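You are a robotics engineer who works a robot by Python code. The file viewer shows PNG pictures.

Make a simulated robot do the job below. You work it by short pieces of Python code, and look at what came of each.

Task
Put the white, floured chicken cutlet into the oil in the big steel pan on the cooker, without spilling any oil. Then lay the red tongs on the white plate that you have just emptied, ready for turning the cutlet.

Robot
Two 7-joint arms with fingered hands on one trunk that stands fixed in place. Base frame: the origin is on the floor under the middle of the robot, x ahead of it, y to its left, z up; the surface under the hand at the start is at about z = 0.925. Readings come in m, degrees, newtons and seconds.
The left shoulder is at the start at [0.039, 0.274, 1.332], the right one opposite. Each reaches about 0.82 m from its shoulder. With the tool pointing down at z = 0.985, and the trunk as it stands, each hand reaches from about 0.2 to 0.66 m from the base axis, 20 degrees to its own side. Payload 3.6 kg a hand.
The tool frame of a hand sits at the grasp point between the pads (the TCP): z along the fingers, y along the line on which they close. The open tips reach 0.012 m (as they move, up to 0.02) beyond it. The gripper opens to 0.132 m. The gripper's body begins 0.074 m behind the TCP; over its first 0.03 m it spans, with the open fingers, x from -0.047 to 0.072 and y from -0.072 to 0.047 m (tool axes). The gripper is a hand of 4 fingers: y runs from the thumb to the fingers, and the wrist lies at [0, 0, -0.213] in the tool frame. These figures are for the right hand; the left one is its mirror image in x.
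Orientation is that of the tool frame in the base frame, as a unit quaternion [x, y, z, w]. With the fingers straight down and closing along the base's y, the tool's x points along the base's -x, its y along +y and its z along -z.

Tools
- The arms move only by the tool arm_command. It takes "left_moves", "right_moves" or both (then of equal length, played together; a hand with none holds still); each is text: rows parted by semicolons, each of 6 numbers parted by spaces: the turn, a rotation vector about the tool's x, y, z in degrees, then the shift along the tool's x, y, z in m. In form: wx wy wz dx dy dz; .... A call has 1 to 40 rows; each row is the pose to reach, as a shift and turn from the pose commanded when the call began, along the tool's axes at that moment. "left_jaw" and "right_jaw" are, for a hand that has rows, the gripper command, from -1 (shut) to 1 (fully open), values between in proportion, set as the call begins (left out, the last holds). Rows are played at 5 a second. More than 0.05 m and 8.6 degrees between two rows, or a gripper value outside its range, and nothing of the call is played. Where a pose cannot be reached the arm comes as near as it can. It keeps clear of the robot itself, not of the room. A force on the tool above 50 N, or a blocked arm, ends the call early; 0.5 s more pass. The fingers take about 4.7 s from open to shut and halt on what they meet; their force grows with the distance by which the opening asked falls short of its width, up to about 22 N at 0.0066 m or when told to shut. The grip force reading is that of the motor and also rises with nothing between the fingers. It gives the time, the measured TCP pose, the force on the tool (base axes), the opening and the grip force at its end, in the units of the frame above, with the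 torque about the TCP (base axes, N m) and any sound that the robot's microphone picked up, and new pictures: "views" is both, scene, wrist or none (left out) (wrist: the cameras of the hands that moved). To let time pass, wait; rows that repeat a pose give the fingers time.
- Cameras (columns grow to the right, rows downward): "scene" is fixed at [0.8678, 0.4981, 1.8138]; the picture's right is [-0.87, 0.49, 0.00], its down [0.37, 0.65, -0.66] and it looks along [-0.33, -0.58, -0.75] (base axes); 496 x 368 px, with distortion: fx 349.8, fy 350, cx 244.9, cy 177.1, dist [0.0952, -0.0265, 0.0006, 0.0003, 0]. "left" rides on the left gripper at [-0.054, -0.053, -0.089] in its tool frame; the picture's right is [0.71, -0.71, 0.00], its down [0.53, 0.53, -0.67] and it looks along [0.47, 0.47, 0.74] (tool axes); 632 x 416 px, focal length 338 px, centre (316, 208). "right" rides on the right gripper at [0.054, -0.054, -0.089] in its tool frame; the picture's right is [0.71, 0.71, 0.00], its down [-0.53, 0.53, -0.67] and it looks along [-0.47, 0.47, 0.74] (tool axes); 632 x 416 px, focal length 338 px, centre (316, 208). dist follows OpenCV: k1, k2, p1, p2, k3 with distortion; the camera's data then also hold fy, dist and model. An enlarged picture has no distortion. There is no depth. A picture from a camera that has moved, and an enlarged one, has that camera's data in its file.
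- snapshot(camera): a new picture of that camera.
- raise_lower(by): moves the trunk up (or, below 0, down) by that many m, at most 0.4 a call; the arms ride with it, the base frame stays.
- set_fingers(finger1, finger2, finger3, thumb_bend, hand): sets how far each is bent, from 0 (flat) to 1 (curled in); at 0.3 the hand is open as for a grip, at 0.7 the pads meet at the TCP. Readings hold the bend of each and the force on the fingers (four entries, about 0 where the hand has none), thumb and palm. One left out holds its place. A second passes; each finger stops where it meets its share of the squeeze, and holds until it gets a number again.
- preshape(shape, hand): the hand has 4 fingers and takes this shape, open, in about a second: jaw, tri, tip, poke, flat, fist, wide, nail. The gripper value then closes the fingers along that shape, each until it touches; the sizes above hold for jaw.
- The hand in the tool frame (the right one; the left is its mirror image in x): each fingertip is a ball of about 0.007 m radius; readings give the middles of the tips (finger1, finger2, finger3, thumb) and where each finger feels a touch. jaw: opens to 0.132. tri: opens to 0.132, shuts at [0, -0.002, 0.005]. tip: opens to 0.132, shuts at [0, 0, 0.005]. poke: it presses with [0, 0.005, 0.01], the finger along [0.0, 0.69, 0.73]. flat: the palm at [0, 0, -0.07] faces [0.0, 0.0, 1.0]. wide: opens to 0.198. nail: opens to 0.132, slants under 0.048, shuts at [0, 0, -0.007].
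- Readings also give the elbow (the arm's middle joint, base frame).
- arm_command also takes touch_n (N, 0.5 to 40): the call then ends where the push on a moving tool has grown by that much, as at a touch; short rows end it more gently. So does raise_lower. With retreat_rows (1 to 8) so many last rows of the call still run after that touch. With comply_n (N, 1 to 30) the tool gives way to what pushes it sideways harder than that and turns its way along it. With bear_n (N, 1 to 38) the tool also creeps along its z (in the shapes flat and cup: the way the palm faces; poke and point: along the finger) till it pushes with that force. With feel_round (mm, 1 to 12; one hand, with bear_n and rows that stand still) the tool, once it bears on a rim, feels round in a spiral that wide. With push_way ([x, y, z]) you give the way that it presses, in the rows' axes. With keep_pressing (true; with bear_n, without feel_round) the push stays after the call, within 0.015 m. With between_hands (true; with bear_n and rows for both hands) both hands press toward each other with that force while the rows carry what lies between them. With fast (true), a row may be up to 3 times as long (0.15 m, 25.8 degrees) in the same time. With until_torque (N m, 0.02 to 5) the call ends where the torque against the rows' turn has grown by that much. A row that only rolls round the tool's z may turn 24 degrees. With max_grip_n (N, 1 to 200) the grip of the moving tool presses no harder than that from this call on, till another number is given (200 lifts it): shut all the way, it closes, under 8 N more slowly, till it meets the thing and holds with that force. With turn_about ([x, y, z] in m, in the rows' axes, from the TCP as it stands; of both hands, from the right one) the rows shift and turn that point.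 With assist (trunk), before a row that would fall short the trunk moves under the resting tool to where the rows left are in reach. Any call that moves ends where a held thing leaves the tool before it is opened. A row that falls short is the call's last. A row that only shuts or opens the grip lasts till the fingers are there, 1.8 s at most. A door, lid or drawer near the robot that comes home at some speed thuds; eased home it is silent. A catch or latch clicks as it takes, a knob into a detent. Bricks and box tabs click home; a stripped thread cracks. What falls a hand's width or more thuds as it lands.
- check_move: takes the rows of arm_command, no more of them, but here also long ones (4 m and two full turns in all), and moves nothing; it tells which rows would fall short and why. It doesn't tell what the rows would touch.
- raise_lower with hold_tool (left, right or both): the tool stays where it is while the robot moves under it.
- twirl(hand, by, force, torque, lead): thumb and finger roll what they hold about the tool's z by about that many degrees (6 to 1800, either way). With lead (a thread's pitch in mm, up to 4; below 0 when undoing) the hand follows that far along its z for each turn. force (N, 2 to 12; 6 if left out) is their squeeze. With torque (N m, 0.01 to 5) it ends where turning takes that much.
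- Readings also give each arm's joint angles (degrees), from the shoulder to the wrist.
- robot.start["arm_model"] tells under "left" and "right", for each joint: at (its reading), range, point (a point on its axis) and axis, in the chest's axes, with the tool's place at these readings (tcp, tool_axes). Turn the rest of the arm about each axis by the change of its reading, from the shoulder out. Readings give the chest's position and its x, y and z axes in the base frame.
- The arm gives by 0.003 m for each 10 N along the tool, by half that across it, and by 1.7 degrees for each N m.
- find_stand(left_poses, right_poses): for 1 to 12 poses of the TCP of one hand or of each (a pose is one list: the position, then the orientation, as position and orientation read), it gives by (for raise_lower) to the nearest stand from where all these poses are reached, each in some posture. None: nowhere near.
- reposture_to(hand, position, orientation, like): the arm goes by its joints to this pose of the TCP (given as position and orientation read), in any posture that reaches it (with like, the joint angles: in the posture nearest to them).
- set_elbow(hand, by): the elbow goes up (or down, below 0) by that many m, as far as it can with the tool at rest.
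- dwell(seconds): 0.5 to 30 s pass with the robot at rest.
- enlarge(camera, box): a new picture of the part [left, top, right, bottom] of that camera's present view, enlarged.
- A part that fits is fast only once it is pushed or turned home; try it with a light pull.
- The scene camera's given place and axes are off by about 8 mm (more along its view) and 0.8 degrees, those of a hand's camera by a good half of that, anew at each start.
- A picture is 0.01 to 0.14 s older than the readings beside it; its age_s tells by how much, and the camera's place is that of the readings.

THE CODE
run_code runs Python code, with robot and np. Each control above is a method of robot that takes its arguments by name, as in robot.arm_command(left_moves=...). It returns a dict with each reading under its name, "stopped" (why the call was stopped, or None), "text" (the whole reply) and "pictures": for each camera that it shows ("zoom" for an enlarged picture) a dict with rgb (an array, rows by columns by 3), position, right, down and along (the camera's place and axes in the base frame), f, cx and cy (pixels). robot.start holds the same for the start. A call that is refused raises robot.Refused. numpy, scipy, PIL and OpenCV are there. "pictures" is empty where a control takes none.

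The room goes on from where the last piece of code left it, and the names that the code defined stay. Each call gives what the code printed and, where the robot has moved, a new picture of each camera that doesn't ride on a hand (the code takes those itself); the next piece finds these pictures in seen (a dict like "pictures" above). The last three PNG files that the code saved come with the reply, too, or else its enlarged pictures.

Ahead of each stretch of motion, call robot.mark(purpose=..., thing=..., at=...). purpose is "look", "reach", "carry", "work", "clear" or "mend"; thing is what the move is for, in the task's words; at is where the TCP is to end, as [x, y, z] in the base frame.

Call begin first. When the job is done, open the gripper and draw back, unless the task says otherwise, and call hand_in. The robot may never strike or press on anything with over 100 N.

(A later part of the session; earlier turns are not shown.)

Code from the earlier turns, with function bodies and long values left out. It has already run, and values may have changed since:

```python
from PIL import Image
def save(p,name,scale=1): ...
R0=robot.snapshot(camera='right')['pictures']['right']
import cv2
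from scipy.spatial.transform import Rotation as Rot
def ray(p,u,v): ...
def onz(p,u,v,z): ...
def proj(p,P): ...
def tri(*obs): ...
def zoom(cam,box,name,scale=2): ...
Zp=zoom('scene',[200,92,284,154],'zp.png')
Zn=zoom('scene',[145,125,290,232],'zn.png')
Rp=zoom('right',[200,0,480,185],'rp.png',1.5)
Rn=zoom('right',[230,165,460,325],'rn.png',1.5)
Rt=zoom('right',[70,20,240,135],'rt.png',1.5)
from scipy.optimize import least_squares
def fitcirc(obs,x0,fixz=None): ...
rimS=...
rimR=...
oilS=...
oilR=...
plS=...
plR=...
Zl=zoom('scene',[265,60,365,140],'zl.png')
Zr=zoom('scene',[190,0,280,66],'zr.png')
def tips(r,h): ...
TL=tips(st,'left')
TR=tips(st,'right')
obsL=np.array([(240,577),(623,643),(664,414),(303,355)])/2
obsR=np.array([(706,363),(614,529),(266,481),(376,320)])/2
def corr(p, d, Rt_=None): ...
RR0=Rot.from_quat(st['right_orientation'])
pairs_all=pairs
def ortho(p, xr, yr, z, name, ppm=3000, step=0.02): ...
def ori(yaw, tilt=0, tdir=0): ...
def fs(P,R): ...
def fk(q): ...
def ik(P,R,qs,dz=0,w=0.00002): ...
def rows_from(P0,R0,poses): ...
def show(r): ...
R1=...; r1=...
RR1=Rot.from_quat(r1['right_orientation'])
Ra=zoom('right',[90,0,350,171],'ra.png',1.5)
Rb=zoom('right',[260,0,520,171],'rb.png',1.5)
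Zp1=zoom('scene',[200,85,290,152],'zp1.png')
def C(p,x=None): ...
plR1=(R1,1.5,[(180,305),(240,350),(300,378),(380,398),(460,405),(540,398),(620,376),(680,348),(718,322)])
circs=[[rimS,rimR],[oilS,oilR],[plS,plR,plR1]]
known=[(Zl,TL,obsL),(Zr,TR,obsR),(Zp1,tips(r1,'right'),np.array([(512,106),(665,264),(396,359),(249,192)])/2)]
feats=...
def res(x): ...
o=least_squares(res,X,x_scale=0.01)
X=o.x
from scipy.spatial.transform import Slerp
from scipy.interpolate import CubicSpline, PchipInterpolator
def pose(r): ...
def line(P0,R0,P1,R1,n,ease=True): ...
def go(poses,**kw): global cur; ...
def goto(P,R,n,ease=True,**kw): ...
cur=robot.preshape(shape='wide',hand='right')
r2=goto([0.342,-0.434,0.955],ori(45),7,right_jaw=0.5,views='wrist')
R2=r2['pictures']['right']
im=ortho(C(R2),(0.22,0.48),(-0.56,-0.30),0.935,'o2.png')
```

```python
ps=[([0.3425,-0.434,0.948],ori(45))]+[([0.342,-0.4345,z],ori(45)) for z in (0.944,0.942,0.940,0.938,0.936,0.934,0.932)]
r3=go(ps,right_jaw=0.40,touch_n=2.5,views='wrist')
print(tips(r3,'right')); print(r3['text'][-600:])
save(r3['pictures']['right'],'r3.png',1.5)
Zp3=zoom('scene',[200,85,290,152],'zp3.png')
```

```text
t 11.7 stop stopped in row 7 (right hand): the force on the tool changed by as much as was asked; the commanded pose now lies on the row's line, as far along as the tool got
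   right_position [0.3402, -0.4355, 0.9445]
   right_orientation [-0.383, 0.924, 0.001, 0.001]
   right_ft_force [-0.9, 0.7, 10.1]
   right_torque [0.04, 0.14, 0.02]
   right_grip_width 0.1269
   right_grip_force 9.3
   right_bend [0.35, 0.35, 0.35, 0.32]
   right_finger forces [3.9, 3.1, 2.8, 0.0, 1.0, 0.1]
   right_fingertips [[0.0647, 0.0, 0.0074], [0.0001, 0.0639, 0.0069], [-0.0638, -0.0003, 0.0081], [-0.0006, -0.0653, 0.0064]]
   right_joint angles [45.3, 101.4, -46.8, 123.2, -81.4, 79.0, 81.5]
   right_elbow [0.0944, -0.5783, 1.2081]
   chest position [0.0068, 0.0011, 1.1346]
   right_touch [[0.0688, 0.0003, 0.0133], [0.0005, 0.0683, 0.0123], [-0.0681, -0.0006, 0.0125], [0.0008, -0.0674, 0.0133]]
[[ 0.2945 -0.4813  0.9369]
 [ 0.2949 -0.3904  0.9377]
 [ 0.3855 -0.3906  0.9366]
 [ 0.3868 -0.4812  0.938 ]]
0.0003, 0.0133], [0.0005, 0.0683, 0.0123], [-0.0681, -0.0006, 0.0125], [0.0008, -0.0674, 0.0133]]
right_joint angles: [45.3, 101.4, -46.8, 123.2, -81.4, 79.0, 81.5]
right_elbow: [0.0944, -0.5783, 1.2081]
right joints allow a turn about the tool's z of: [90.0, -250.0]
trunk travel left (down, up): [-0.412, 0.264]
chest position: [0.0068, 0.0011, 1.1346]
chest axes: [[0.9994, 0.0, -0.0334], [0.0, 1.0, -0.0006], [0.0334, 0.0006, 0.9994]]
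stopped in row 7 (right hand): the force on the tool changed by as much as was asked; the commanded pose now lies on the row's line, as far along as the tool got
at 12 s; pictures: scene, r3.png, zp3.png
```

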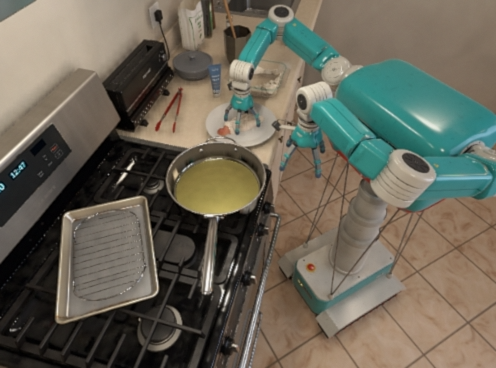

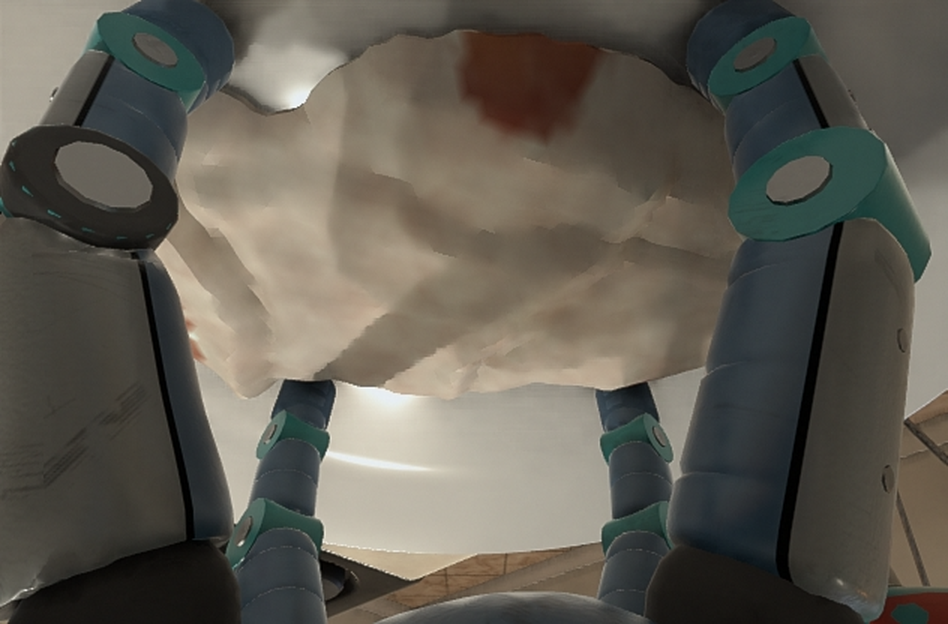

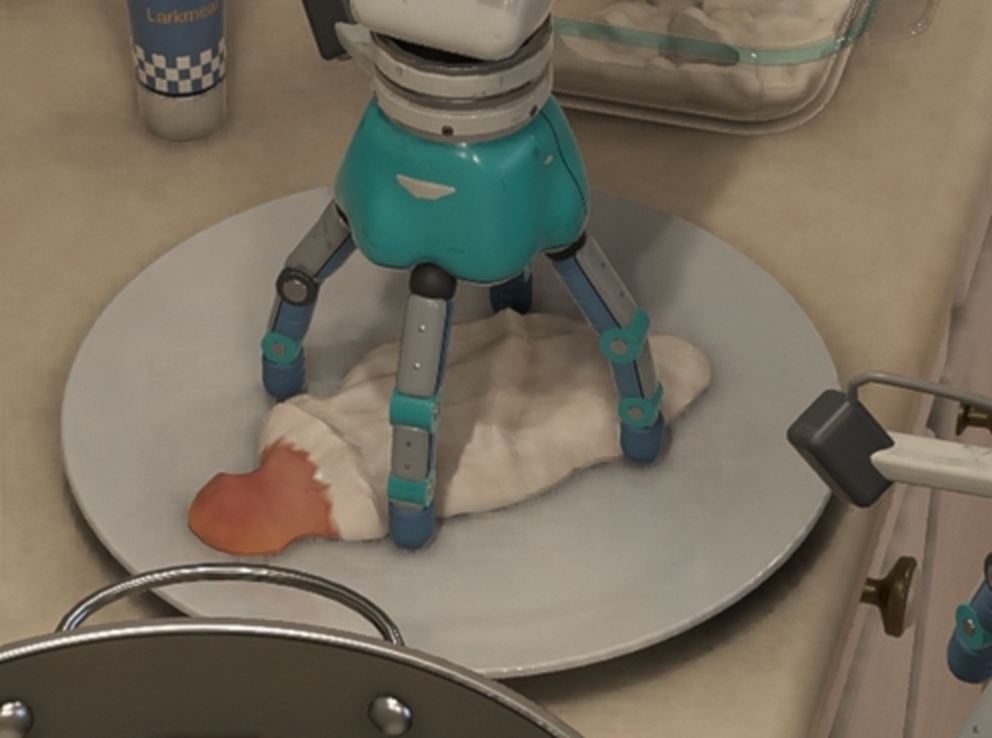

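```python
r4=cur=robot.arm_command(right_moves='; '.join(['0 0 0 0 0 0']*6),right_jaw=-1,max_grip_n=12,bear_n=2,views='wrist'); show(cur)
print(tips(r4,'right')); print(r4['text'][-300:])
save(r4['pictures']['right'],'r4.png',1.5)
Zp4=zoom('scene',[200,85,290,152],'zp4.png')
```

```text
t 13.4 stop None
   right_position [0.3404, -0.4356, 0.944]
   right_orientation [-0.383, 0.924, 0.001, 0.001]
   right_ft_force [-0.7, 0.0, 0.5]
   right_torque [-0.02, -0.05, 0.02]
   right_grip_width 0.0532
   right_grip_force 12.3
   right_bend [0.55, 0.6, 0.57, 0.53]
   right_finger forces [0.0, 0.0, 0.1, 0.0, 0.0, 0.0]
   right_fingertips [[0.0322, -0.0001, 0.0036], [-0.0006, 0.026, 0.001], [-0.0287, -0.0006, 0.003], [-0.0006, -0.0331, 0.0054]]
   right_joint angles [45.3, 101.4, -46.7, 123.1, -81.4, 79.1, 81.5]
   right_elbow [0.0944, -0.5783, 1.2081]
   chest position [0.0093, -0.0002, 1.134]
[[ 0.3177 -0.4584  0.9403]
 [ 0.3224 -0.4168  0.943 ]
 [ 0.3611 -0.4157  0.9411]
 [ 0.3642 -0.4586  0.9386]]
 123.1, -81.4, 79.1, 81.5]
right_elbow: [0.0944, -0.5783, 1.2081]
right joints allow a turn about the tool's z of: [90.0, -250.0]
trunk travel left (down, up): [-0.412, 0.264]
chest position: [0.0093, -0.0002, 1.134]
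chest axes: [[0.9994, 0.0, -0.0341], [0.0, 1.0, 0.0001], [0.0341, -0.0001, 0.9994]]
at 14 s; pictures: scene, r4.png, zp4.png
```

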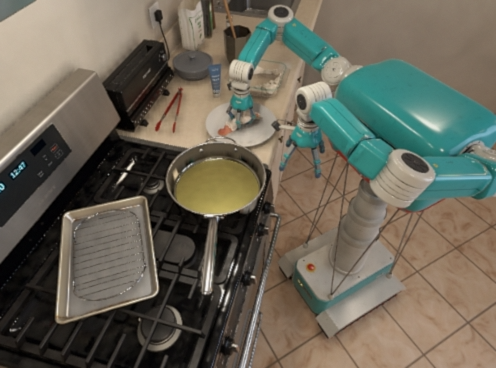

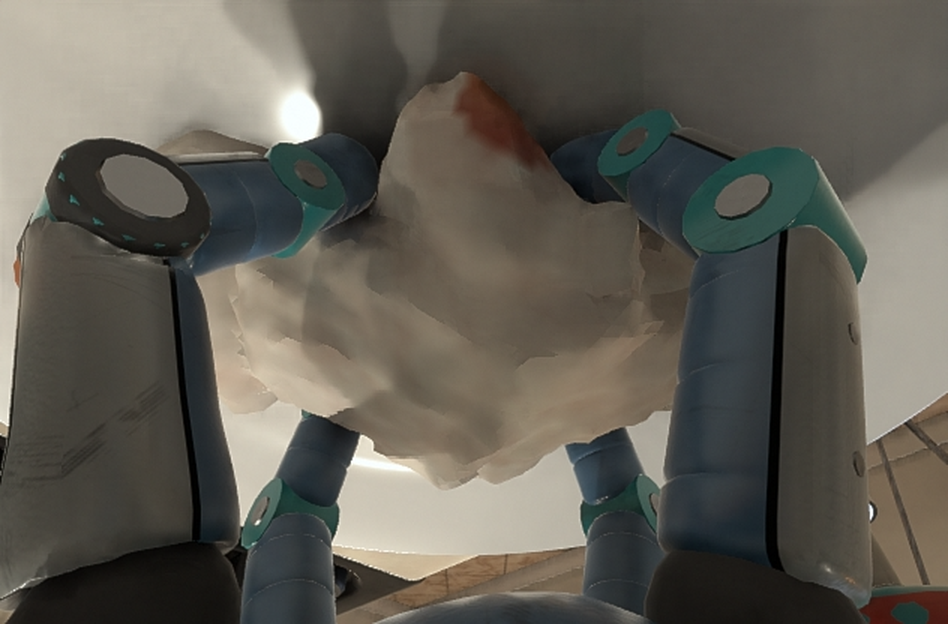

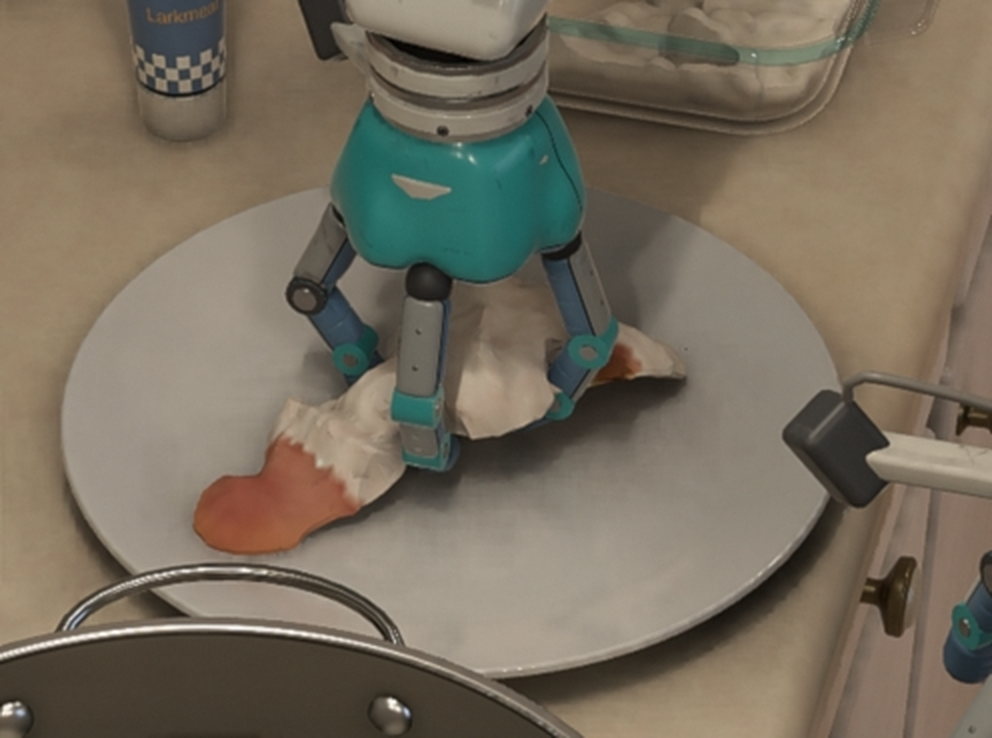

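```python
s=robot.snapshot(camera='right'); print(s['text']); save(s['pictures']['right'],'r5.png',1.5)
P,R=pose(cur)
print(robot.check_move(right_moves=rows_from(P,R,[([0.343,-0.433,1.08],ori(45)),([0.45,-0.31,1.12],ori(45)),([0.579,-0.172,1.10],ori(45)),([0.579,-0.172,0.96],ori(45))]))['text'])
Zq=zoom('scene',[150,100,330,235],'zq.png')
```

```text
taken
every row is in reach
right fingertips at the last pose, as now bent (base frame): [[0.565, -0.187, 0.956], [0.572, -0.164, 0.96], [0.594, -0.158, 0.957], [0.599, -0.191, 0.955]]
at 15 s; pictures: scene, r5.png, zq.png
```

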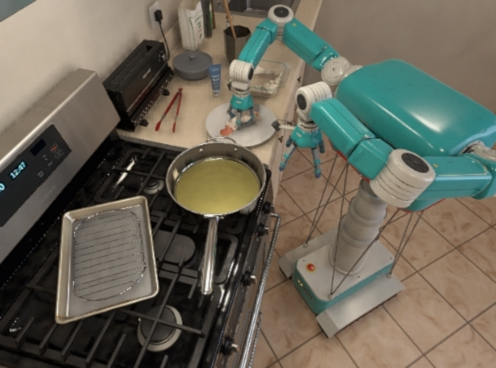

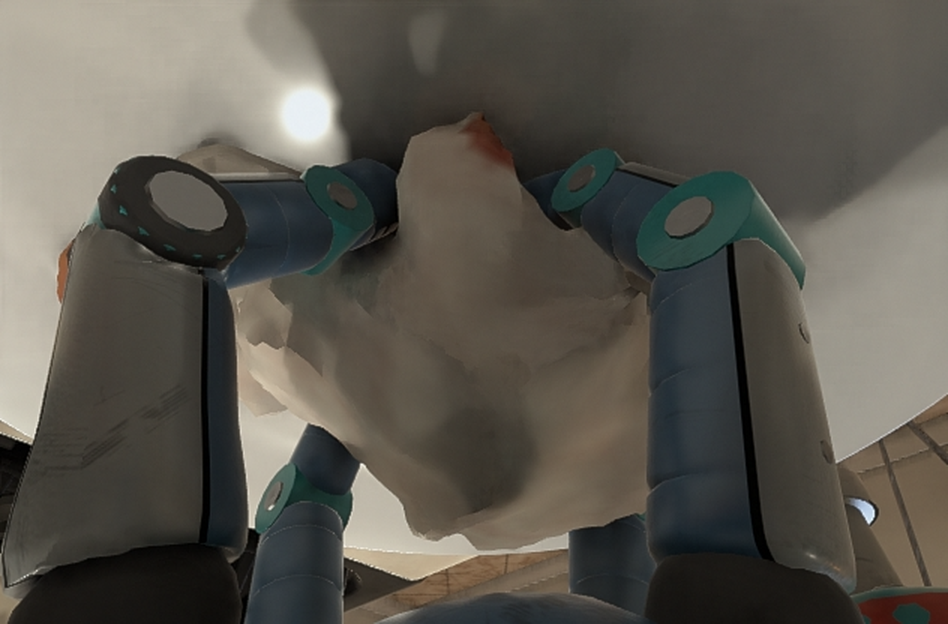

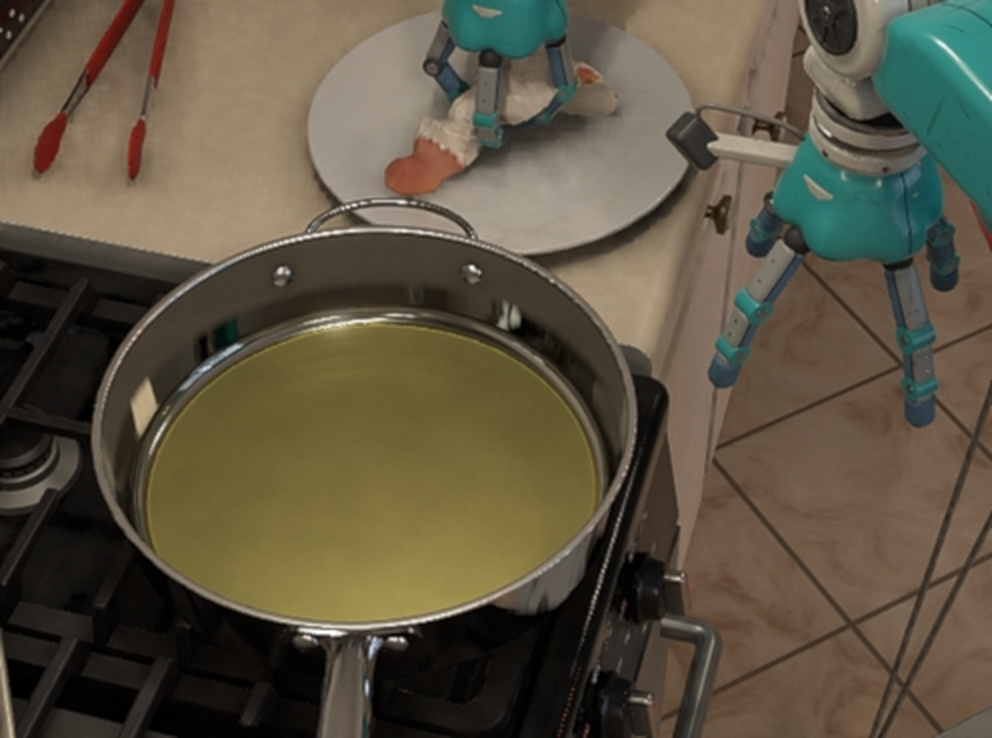

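```python
def path(way,n,ease=True):
    P0,R0=pose(cur)
    Ps=np.array([P0]+[w[0] for w in way],float);Rs=Rot.concatenate([R0]+[w[1] for w in way])
    d=np.r_[0,np.cumsum(np.linalg.norm(np.diff(Ps,axis=0),axis=1))];d/=d[-1]
    f=PchipInterpolator(d,Ps);sl=Slerp(d,Rs)
    s=np.arange(1,n+1)/n
    if ease: s=s*s*(3-2*s)
    return [(f(a),sl(min(a,1))) for a in s]
robot.mark(purpose='carry',thing='white, floured chicken cutlet',at=[0.577,-0.173,0.97])
r5=go(path([([0.341,-0.435,1.0],ori(45)),([0.352,-0.423,1.07],ori(45)),([0.375,-0.397,1.11],ori(45))],11),max_grip_n=7,views='wrist')
save(r5['pictures']['right'],'r5.png',1.5)
Zp5=zoom('scene',[190,70,310,160],'zp5.png')
```

```text
t 17.2 stop None
   right_position [0.3768, -0.3972, 1.1111]
   right_orientation [-0.382, 0.924, 0.001, 0.0]
   right_ft_force [-0.6, 0.7, -1.6]
   right_torque [0.01, 0.03, -0.02]
   right_grip_width 0.0339
   right_grip_force 6.9
   right_bend [0.61, 0.68, 0.62, 0.6]
   right_finger forces [0.0, 0.0, 0.0, 0.0, 0.0, 0.0]
   right_fingertips [[0.0217, 0.0, 0.0043], [-0.0005, 0.0141, 0.0004], [-0.0198, 0.0001, 0.0042], [0.0008, -0.0251, 0.0064]]
   right_joint angles [73.3, 90.1, -41.9, 110.1, -69.7, 109.1, 88.1]
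   right_elbow [0.161, -0.5596, 1.222]
   chest position [0.0094, -0.0001, 1.1342]
at 17 s; pictures: scene, r5.png, zp5.png
```

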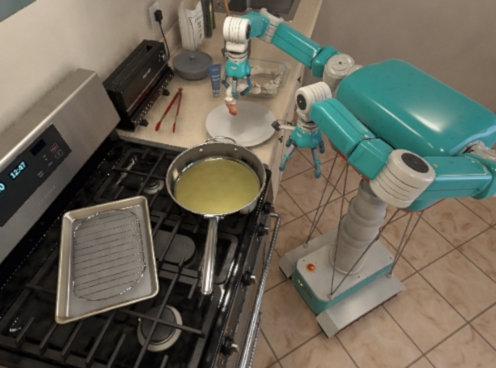

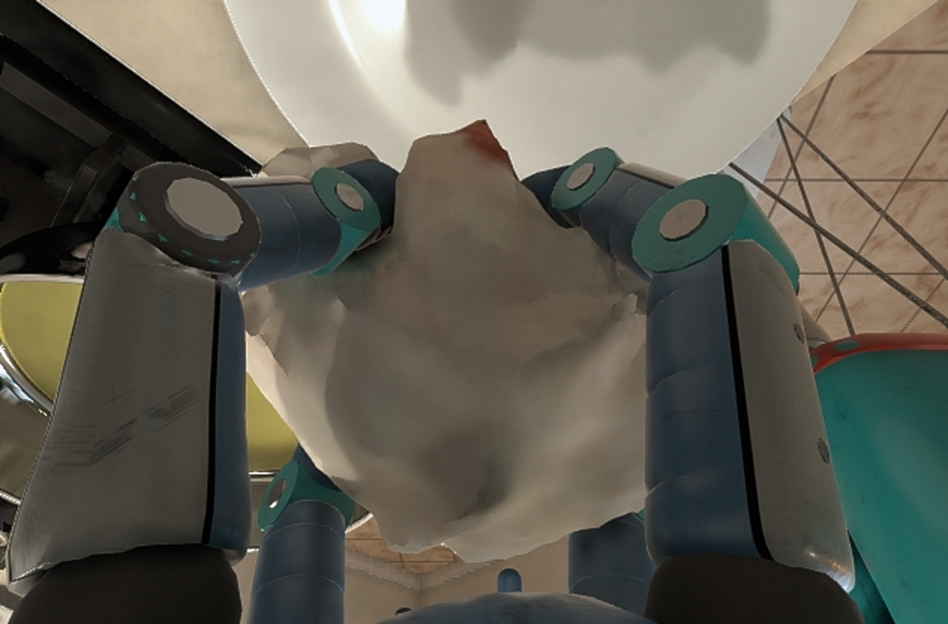

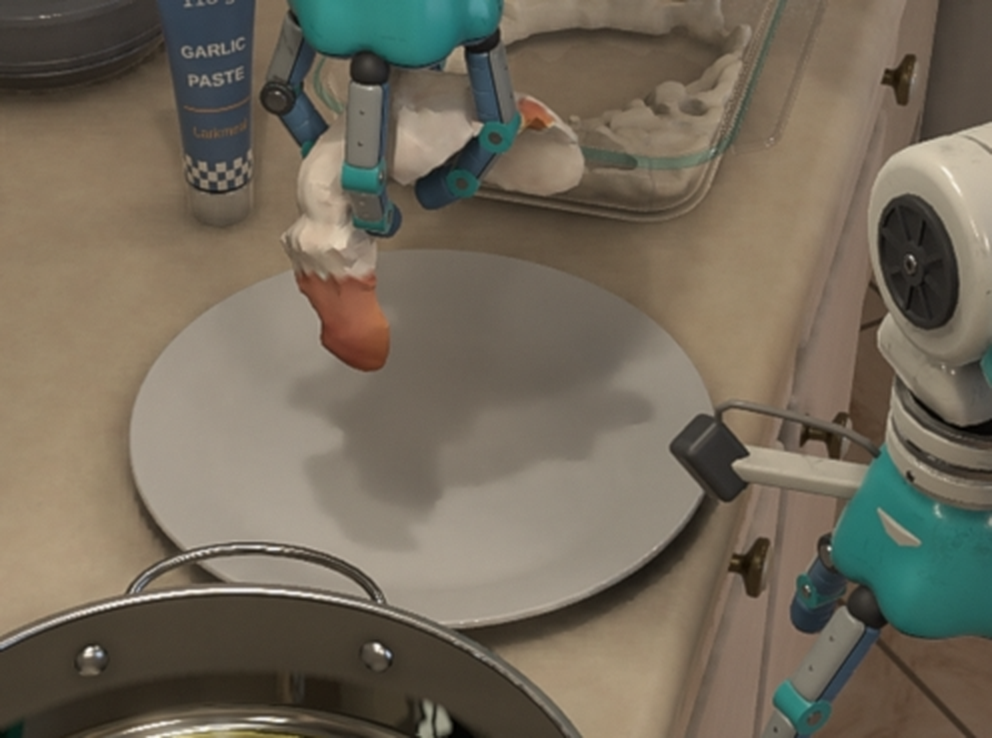

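```python
def onplane(p,u,v,c,n):
    o_,d_=ray(p,u,v);n=np.array(n,float);return o_+d_*((np.array(c)-o_)@n)/(d_@n)
for y in (-0.405,-0.395,-0.385,-0.375):
    print(y,onplane(C(Zp5),372/2,368/2,[0,y,0],[0,1,0]),onplane(C(Zp5),335/2,280/2,[0,y,0],[0,1,0]),onplane(C(Zp5),572/2,185/2,[0,y,0],[0,1,0]))
P,R=pose(cur)
way=[([0.47,-0.31,1.125],ori(28)),([0.56,-0.24,1.115],ori(8)),([0.605,-0.203,1.075],ori(0)),([0.612,-0.203,1.04],ori(0))]
print(robot.check_move(right_moves=rows_from(P,R,path(way,16)+[([0.574,-0.167,0.965],ori(0))]))['text'])
L5=robot.snapshot(camera='left')['pictures']['left'];save(L5,'l5.png',1.2)
```

```text
-0.405 [ 0.3868 -0.405   1.0125] [ 0.4037 -0.405   1.0661] [ 0.2854 -0.405   1.0738]
-0.395 [ 0.3921 -0.395   1.0213] [ 0.4088 -0.395   1.0743] [ 0.2918 -0.395   1.0819]
-0.385 [ 0.3974 -0.385   1.0302] [ 0.4138 -0.385   1.0826] [ 0.2982 -0.385   1.0901]
-0.375 [ 0.4026 -0.375   1.039 ] [ 0.4189 -0.375   1.0908] [ 0.3046 -0.375   1.0983]
every row is in reach
right fingertips at the last pose, as now bent (base frame): [[0.551, -0.167, 0.959], [0.573, -0.153, 0.962], [0.594, -0.167, 0.959], [0.573, -0.192, 0.957]]
at 17 s; pictures: scene, l5.png
```

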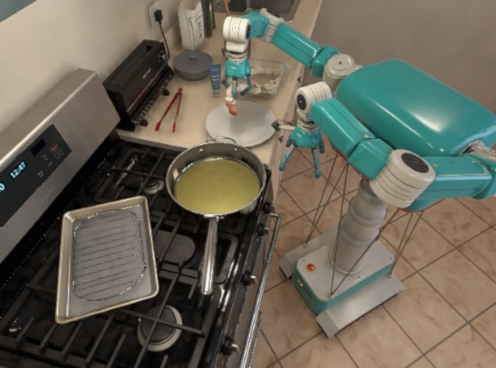

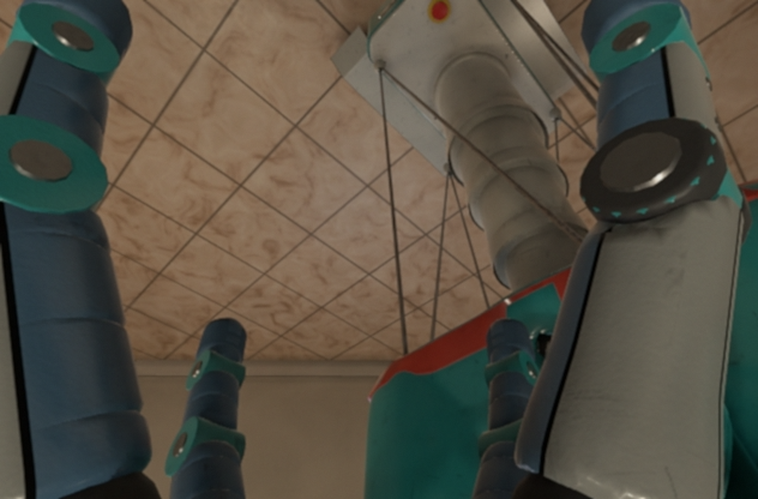

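```python
way=[([0.42,-0.355,1.14],ori(37)),([0.49,-0.295,1.147],ori(24)),([0.565,-0.24,1.13],ori(8)),([0.608,-0.212,1.09],ori(-3)),([0.616,-0.212,1.055],ori(-5))]
ps=path(way,18)
ck=robot.check_move(right_moves=rows_from(*pose(cur),ps))['text'];print(ck)
if ck.startswith('every row'):
    r6=go(ps,views='wrist')
    R6=r6['pictures']['right'];save(R6,'r6.png',1.5)
    Zn6=zoom('scene',[140,105,290,217],'zn6.png')
```

```text
every row is in reach
right fingertips at the last pose, as now bent (base frame): [[0.593, -0.21, 1.049], [0.617, -0.198, 1.052], [0.636, -0.214, 1.049], [0.613, -0.237, 1.047]]
t 21.3 stop None
   right_position [0.6168, -0.2111, 1.0533]
   right_orientation [0.043, 0.999, 0.0, -0.001]
   right_ft_force [0.7, 0.4, -2.3]
   right_torque [0.0, 0.01, -0.01]
   right_grip_width 0.0338
   right_grip_force 7.2
   right_bend [0.61, 0.68, 0.62, 0.6]
   right_finger forces [0.0, 0.0, 0.0, 0.0, 0.1, 0.0]
   right_fingertips [[0.0217, 0.0, 0.0043], [-0.0005, 0.0141, 0.0004], [-0.0222, -0.0001, 0.0034], [0.0008, -0.0251, 0.0064]]
   right_joint angles [101.0, 34.6, -80.1, 41.4, -78.0, 97.2, 122.7]
   right_elbow [0.3482, -0.3202, 1.2235]
   chest position [0.0079, 0.0005, 1.1339]
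at 21 s; pictures: scene, r6.png, zn6.png
```

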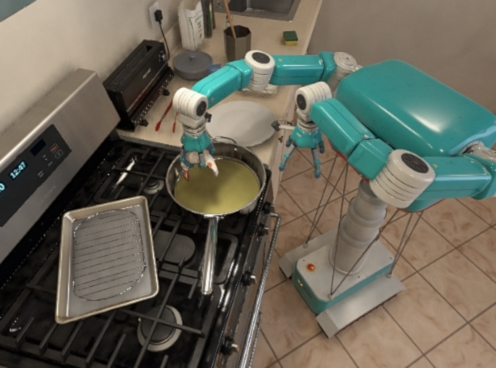

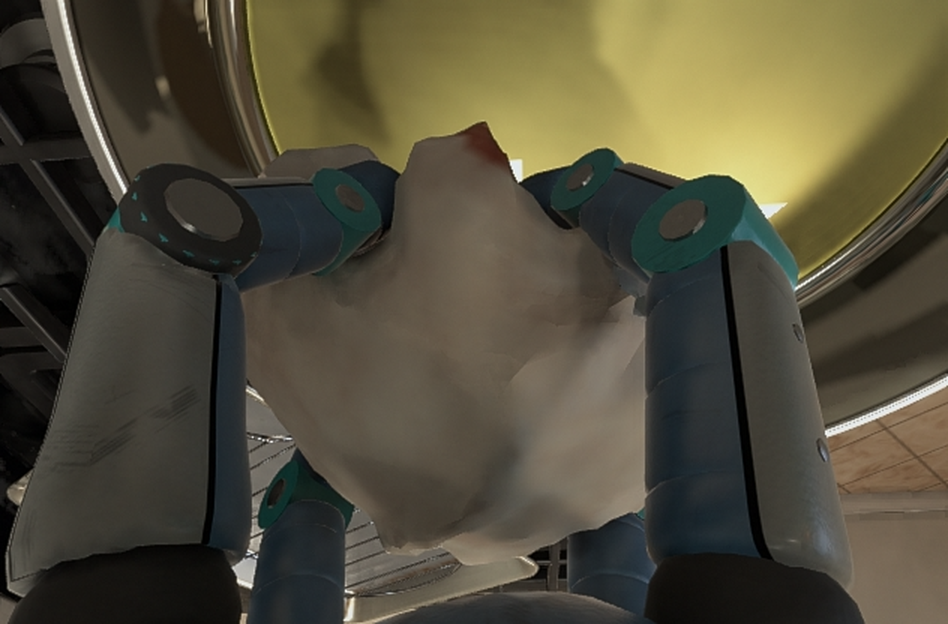

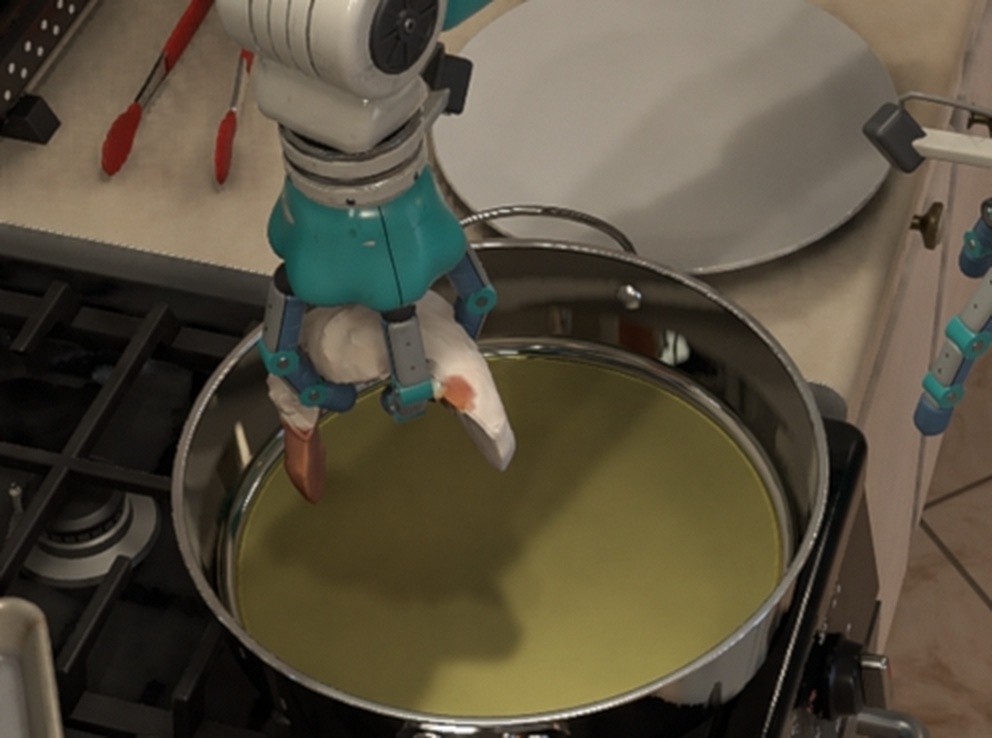

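```python
P6,RR6=pose(r6)
n6=[np.cos(np.radians(40)),np.sin(np.radians(40)),0];a6=np.array([np.cos(np.radians(-50)),np.sin(np.radians(-50)),0])
# the same tip seen in two hand poses
P5,RR5=pose(r5)
def intool(p,P,R):
    q=dict(p)
    for k in('right','down','along'): q[k]=R.inv().apply(p[k])
    q['position']=R.inv().apply(p['position']-P);return q
for (u5,v5),(u6,v6) in (((372,368),(314,501)),((572,185),(503,468))):
    T,e=tri((intool(C(Zp5),P5,RR5),u5/2,v5/2),(intool(C(Zn6),P6,RR6),u6/2,v6/2));W=RR6.apply(T);print(W,W@a6,W@n6,e)
Ro1=zoom('right',[20,0,200,118],'ro1.png',1.5);Ro1['Rt']=RR6
Ro2=zoom('right',[422,150,632,300],'ro2.png',1.5);Ro2['Rt']=RR6
for p,nm in((Ro1,'ro1.png'),(Ro2,'ro2.png')):
    im=np.array(Image.open(nm))
    for q,col in ((X[12:16],(255,0,0)),(X[16:20],(0,0,255))):
        t=np.radians(np.arange(0,360,3));pts=np.c_[q[0]+q[3]*np.cos(t),q[1]+q[3]*np.sin(t),np.full(t.size,q[2])]
        for u,v in proj(C(p),pts)*1.5:
            if 0<u<948 and 0<v<624: cv2.circle(im,(int(u),int(v)),2,col,-1)
    Image.fromarray(im).save(nm)
```

```text
[ 0.0432 -0.0036 -0.0641] 0.030492692805237028 0.030786355205225224 [0.0002703521370982675, 0.00027035213709825155]
[-0.024   0.0697 -0.0081] -0.06883932016574294 0.026374852754592542 [0.0009408213176091911, 0.0009408213176091447]
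at 21 s; pictures: ro1.png, ro2.png
```

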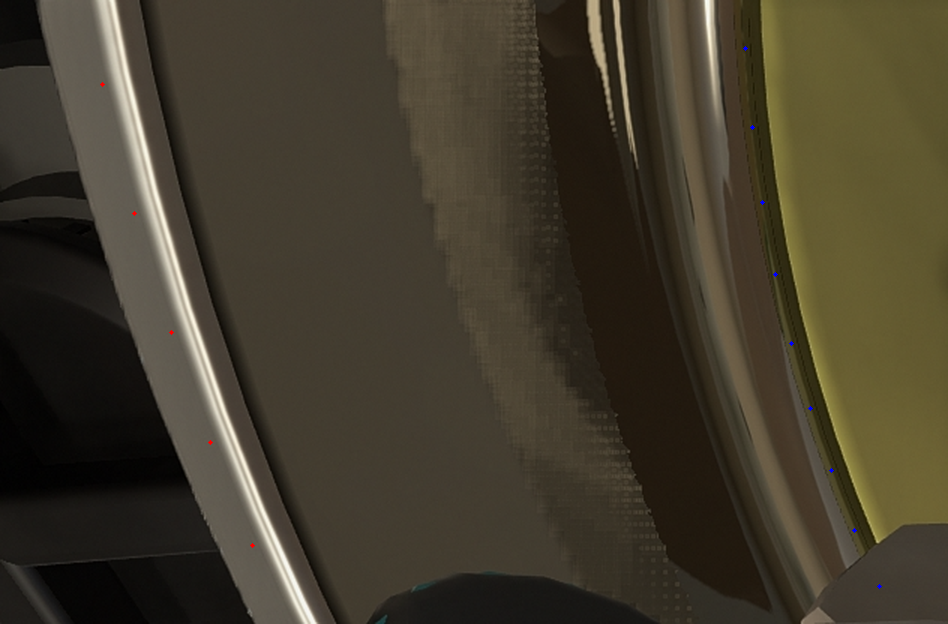

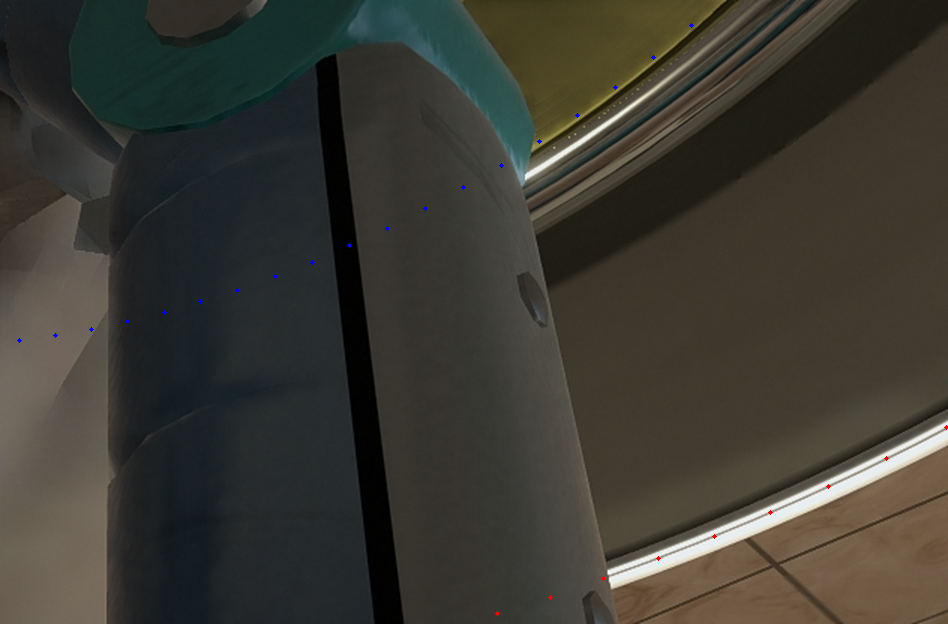

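```python
robot.mark(purpose='carry',thing='white, floured chicken cutlet',at=[0.570,-0.164,0.974])
way=[([0.6155,-0.2115,1.015],ori(-5)),([0.598,-0.193,0.989],ori(-5)),([0.570,-0.164,0.974],ori(-5))]
r7=go(path(way,16),views='wrist')
save(r7['pictures']['right'],'r7.png',1.5)
Zn7=zoom('scene',[150,120,285,220],'zn7.png')
```

```text
t 24.8 stop None
   right_position [0.5682, -0.1645, 0.9733]
   right_orientation [0.043, 0.999, 0.0, 0.0]
   right_ft_force [0.3, -0.3, -0.8]
   right_torque [-0.01, -0.04, -0.04]
   right_grip_width 0.0304
   right_grip_force 7.2
   right_bend [0.62, 0.68, 0.68, 0.61]
   right_finger forces [0.0, 0.0, 0.0, 0.1, 0.0, 0.0]
   right_fingertips [[0.0209, 0.0002, 0.0036], [-0.0001, 0.0154, 0.0017], [-0.0152, -0.0001, 0.0011], [0.0003, -0.02, 0.004]]
   right_joint angles [94.2, 39.3, -81.2, 67.5, -79.9, 87.3, 141.6]
   right_elbow [0.3482, -0.3516, 1.1961]
   chest position [0.0078, 0.0006, 1.1339]
at 25 s; pictures: scene, r7.png, zn7.png
```

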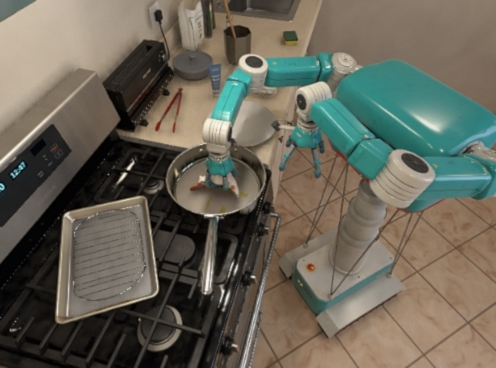

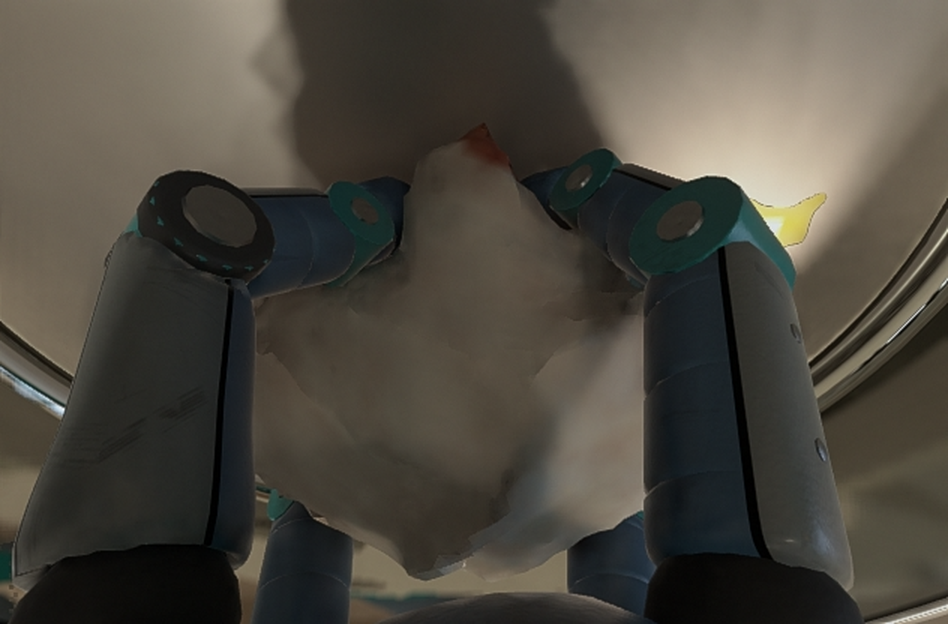

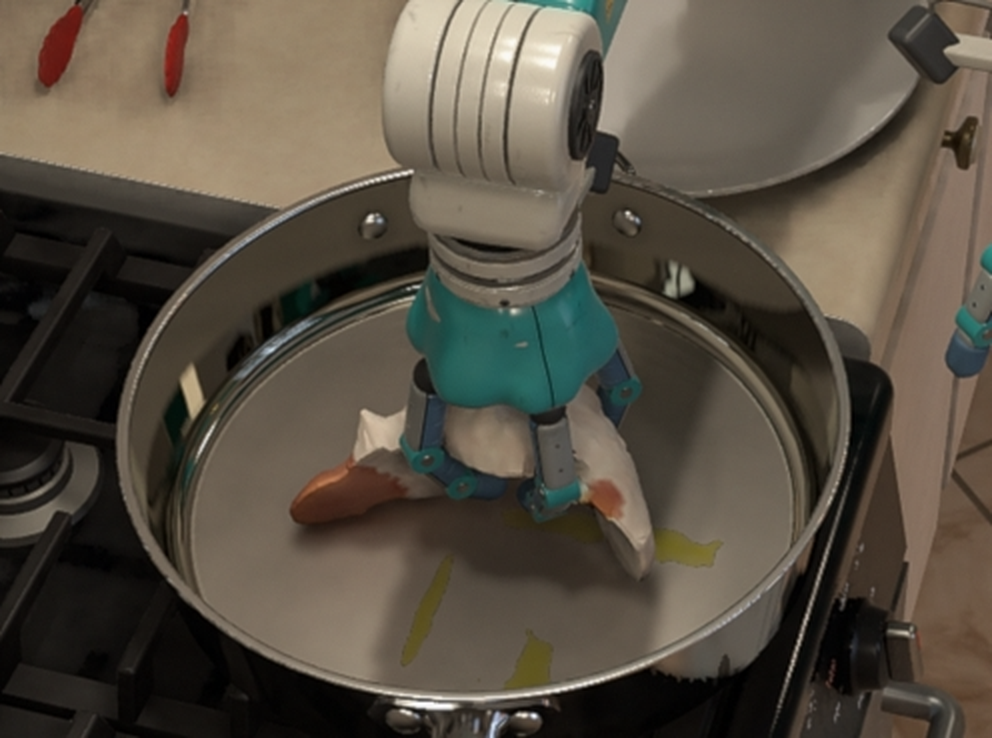

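```python
print(r7['text'][-400:])
Zn8=zoom('scene',[145,125,290,232],'zn8.png')
Zw=zoom('scene',[90,90,340,275],'zw.png')
d=np.abs(Zn8['rgb'].astype(int)-Zn['rgb'].astype(int)).astype(np.uint8)
Image.fromarray(np.clip(d.astype(int)*3,0,255).astype(np.uint8)).resize((992,738)).save('diff.png')
```

```text
0.0017], [-0.0152, -0.0001, 0.0011], [0.0003, -0.02, 0.004]]
right_joint angles: [94.2, 39.3, -81.2, 67.5, -79.9, 87.3, 141.6]
right_elbow: [0.3482, -0.3516, 1.1961]
right joints allow a turn about the tool's z of: [30.0, -310.0]
trunk travel left (down, up): [-0.412, 0.264]
chest position: [0.0078, 0.0006, 1.1339]
chest axes: [[0.9994, 0.0, -0.0348], [0.0, 1.0, 0.0001], [0.0348, -0.0001, 0.9994]]
at 25 s; pictures: zn8.png, zw.png, diff.png
```

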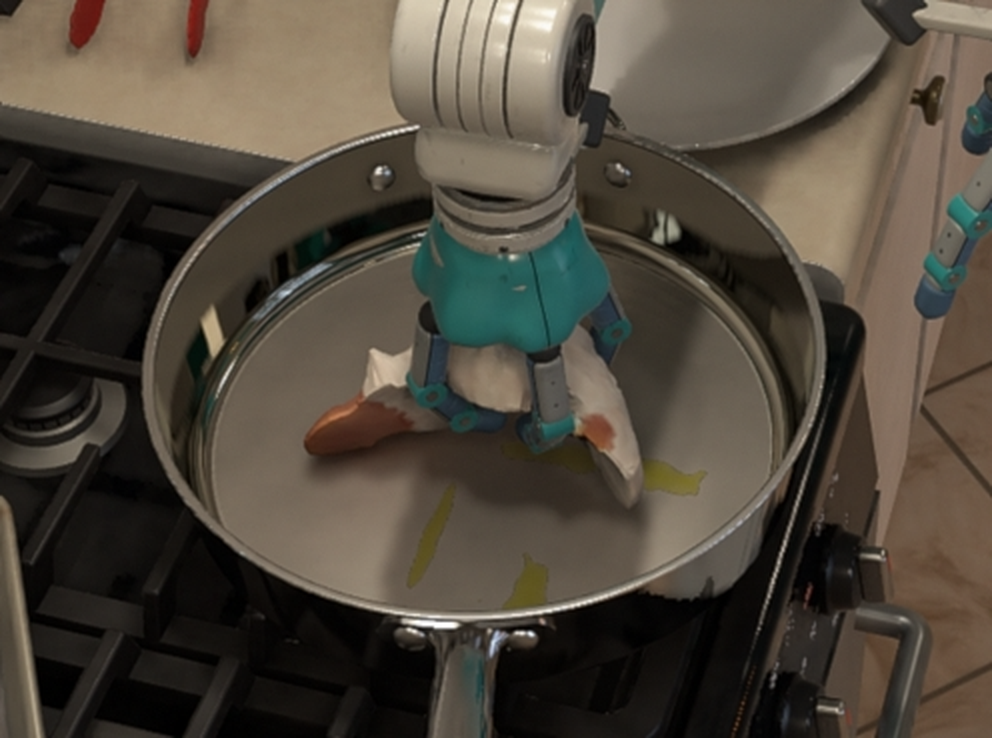

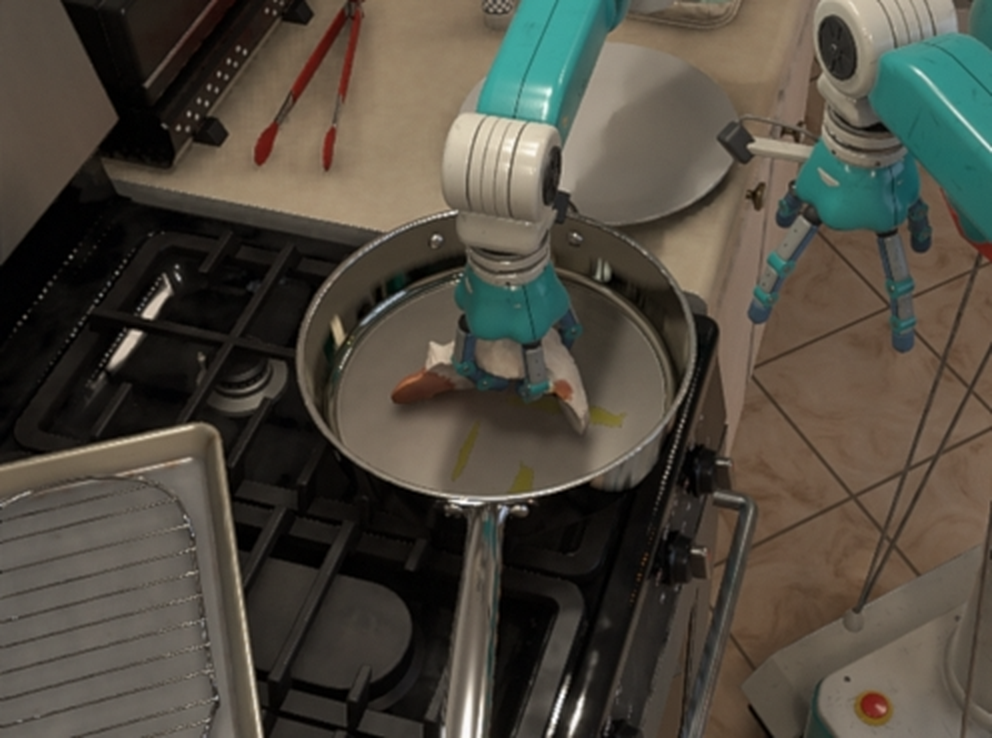

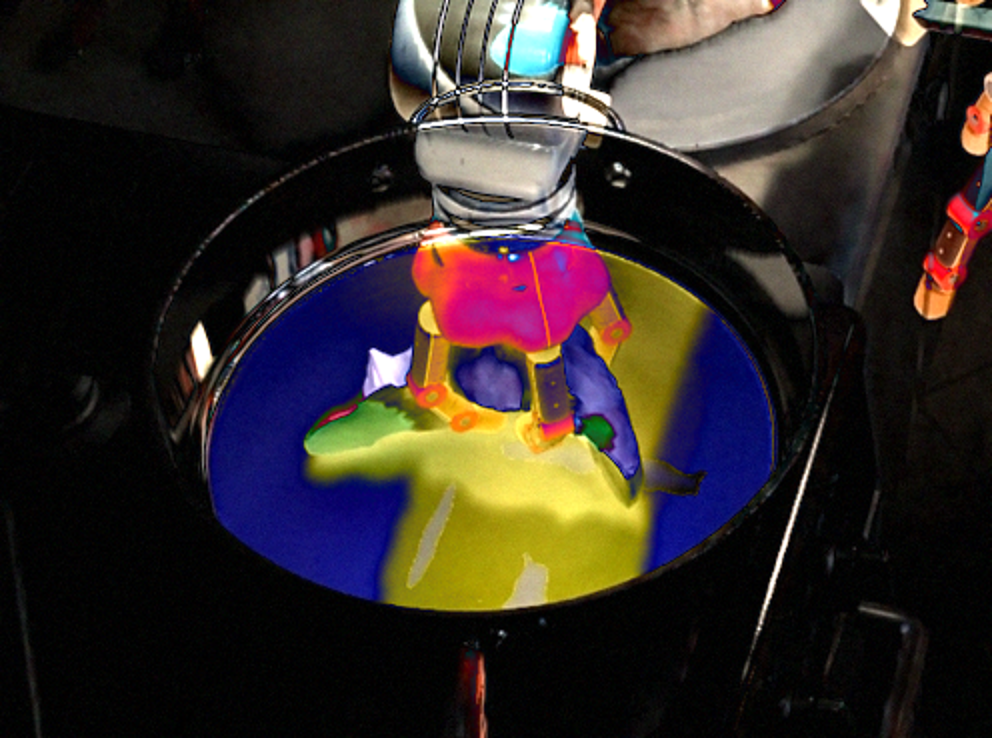

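```python
robot.mark(purpose='clear',thing='white, floured chicken cutlet',at=[0.568,-0.164,0.974])
r8=cur=robot.arm_command(right_moves='0 0 0 0 0 0',right_jaw=0.45,views='wrist'); show(cur)
print(tips(r8,'right')); print(r8['text'][-200:])
save(r8['pictures']['right'],'r8.png',1.5)
Zn8=zoom('scene',[150,120,285,220],'zn8.png')
```

```text
t 26.6 stop None
   right_position [0.5678, -0.1647, 0.9732]
   right_orientation [0.043, 0.999, 0.0, -0.001]
   right_ft_force [0.4, 0.4, -0.2]
   right_torque [-0.01, -0.04, 0.0]
   right_grip_width 0.1456
   right_grip_force 0.1
   right_bend [0.24, 0.25, 0.25, 0.2]
   right_finger forces [0.0, 0.0, 0.0, 0.0, 0.0, 0.0]
   right_fingertips [[0.0787, -0.0001, 0.0017], [-0.0005, 0.0781, 0.0008], [-0.0793, 0.0001, 0.0015], [0.0005, -0.0783, 0.0019]]
   right_joint angles [94.1, 39.4, -81.2, 67.6, -79.9, 87.3, 141.5]
   right_elbow [0.3444, -0.3545, 1.1954]
   chest position [0.0077, 0.0007, 1.1339]
[[ 0.4894 -0.158   0.9717]
 [ 0.575  -0.0869  0.9724]
 [ 0.6468 -0.1714  0.9715]
 [ 0.5606 -0.2427  0.9713]]
bout the tool's z of: [30.0, -310.0]
trunk travel left (down, up): [-0.412, 0.264]
chest position: [0.0077, 0.0007, 1.1339]
chest axes: [[0.9994, 0.0, -0.0348], [0.0, 1.0, 0.0], [0.0348, 0.0, 0.9994]]
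at 27 s; pictures: scene, r8.png, zn8.png
```

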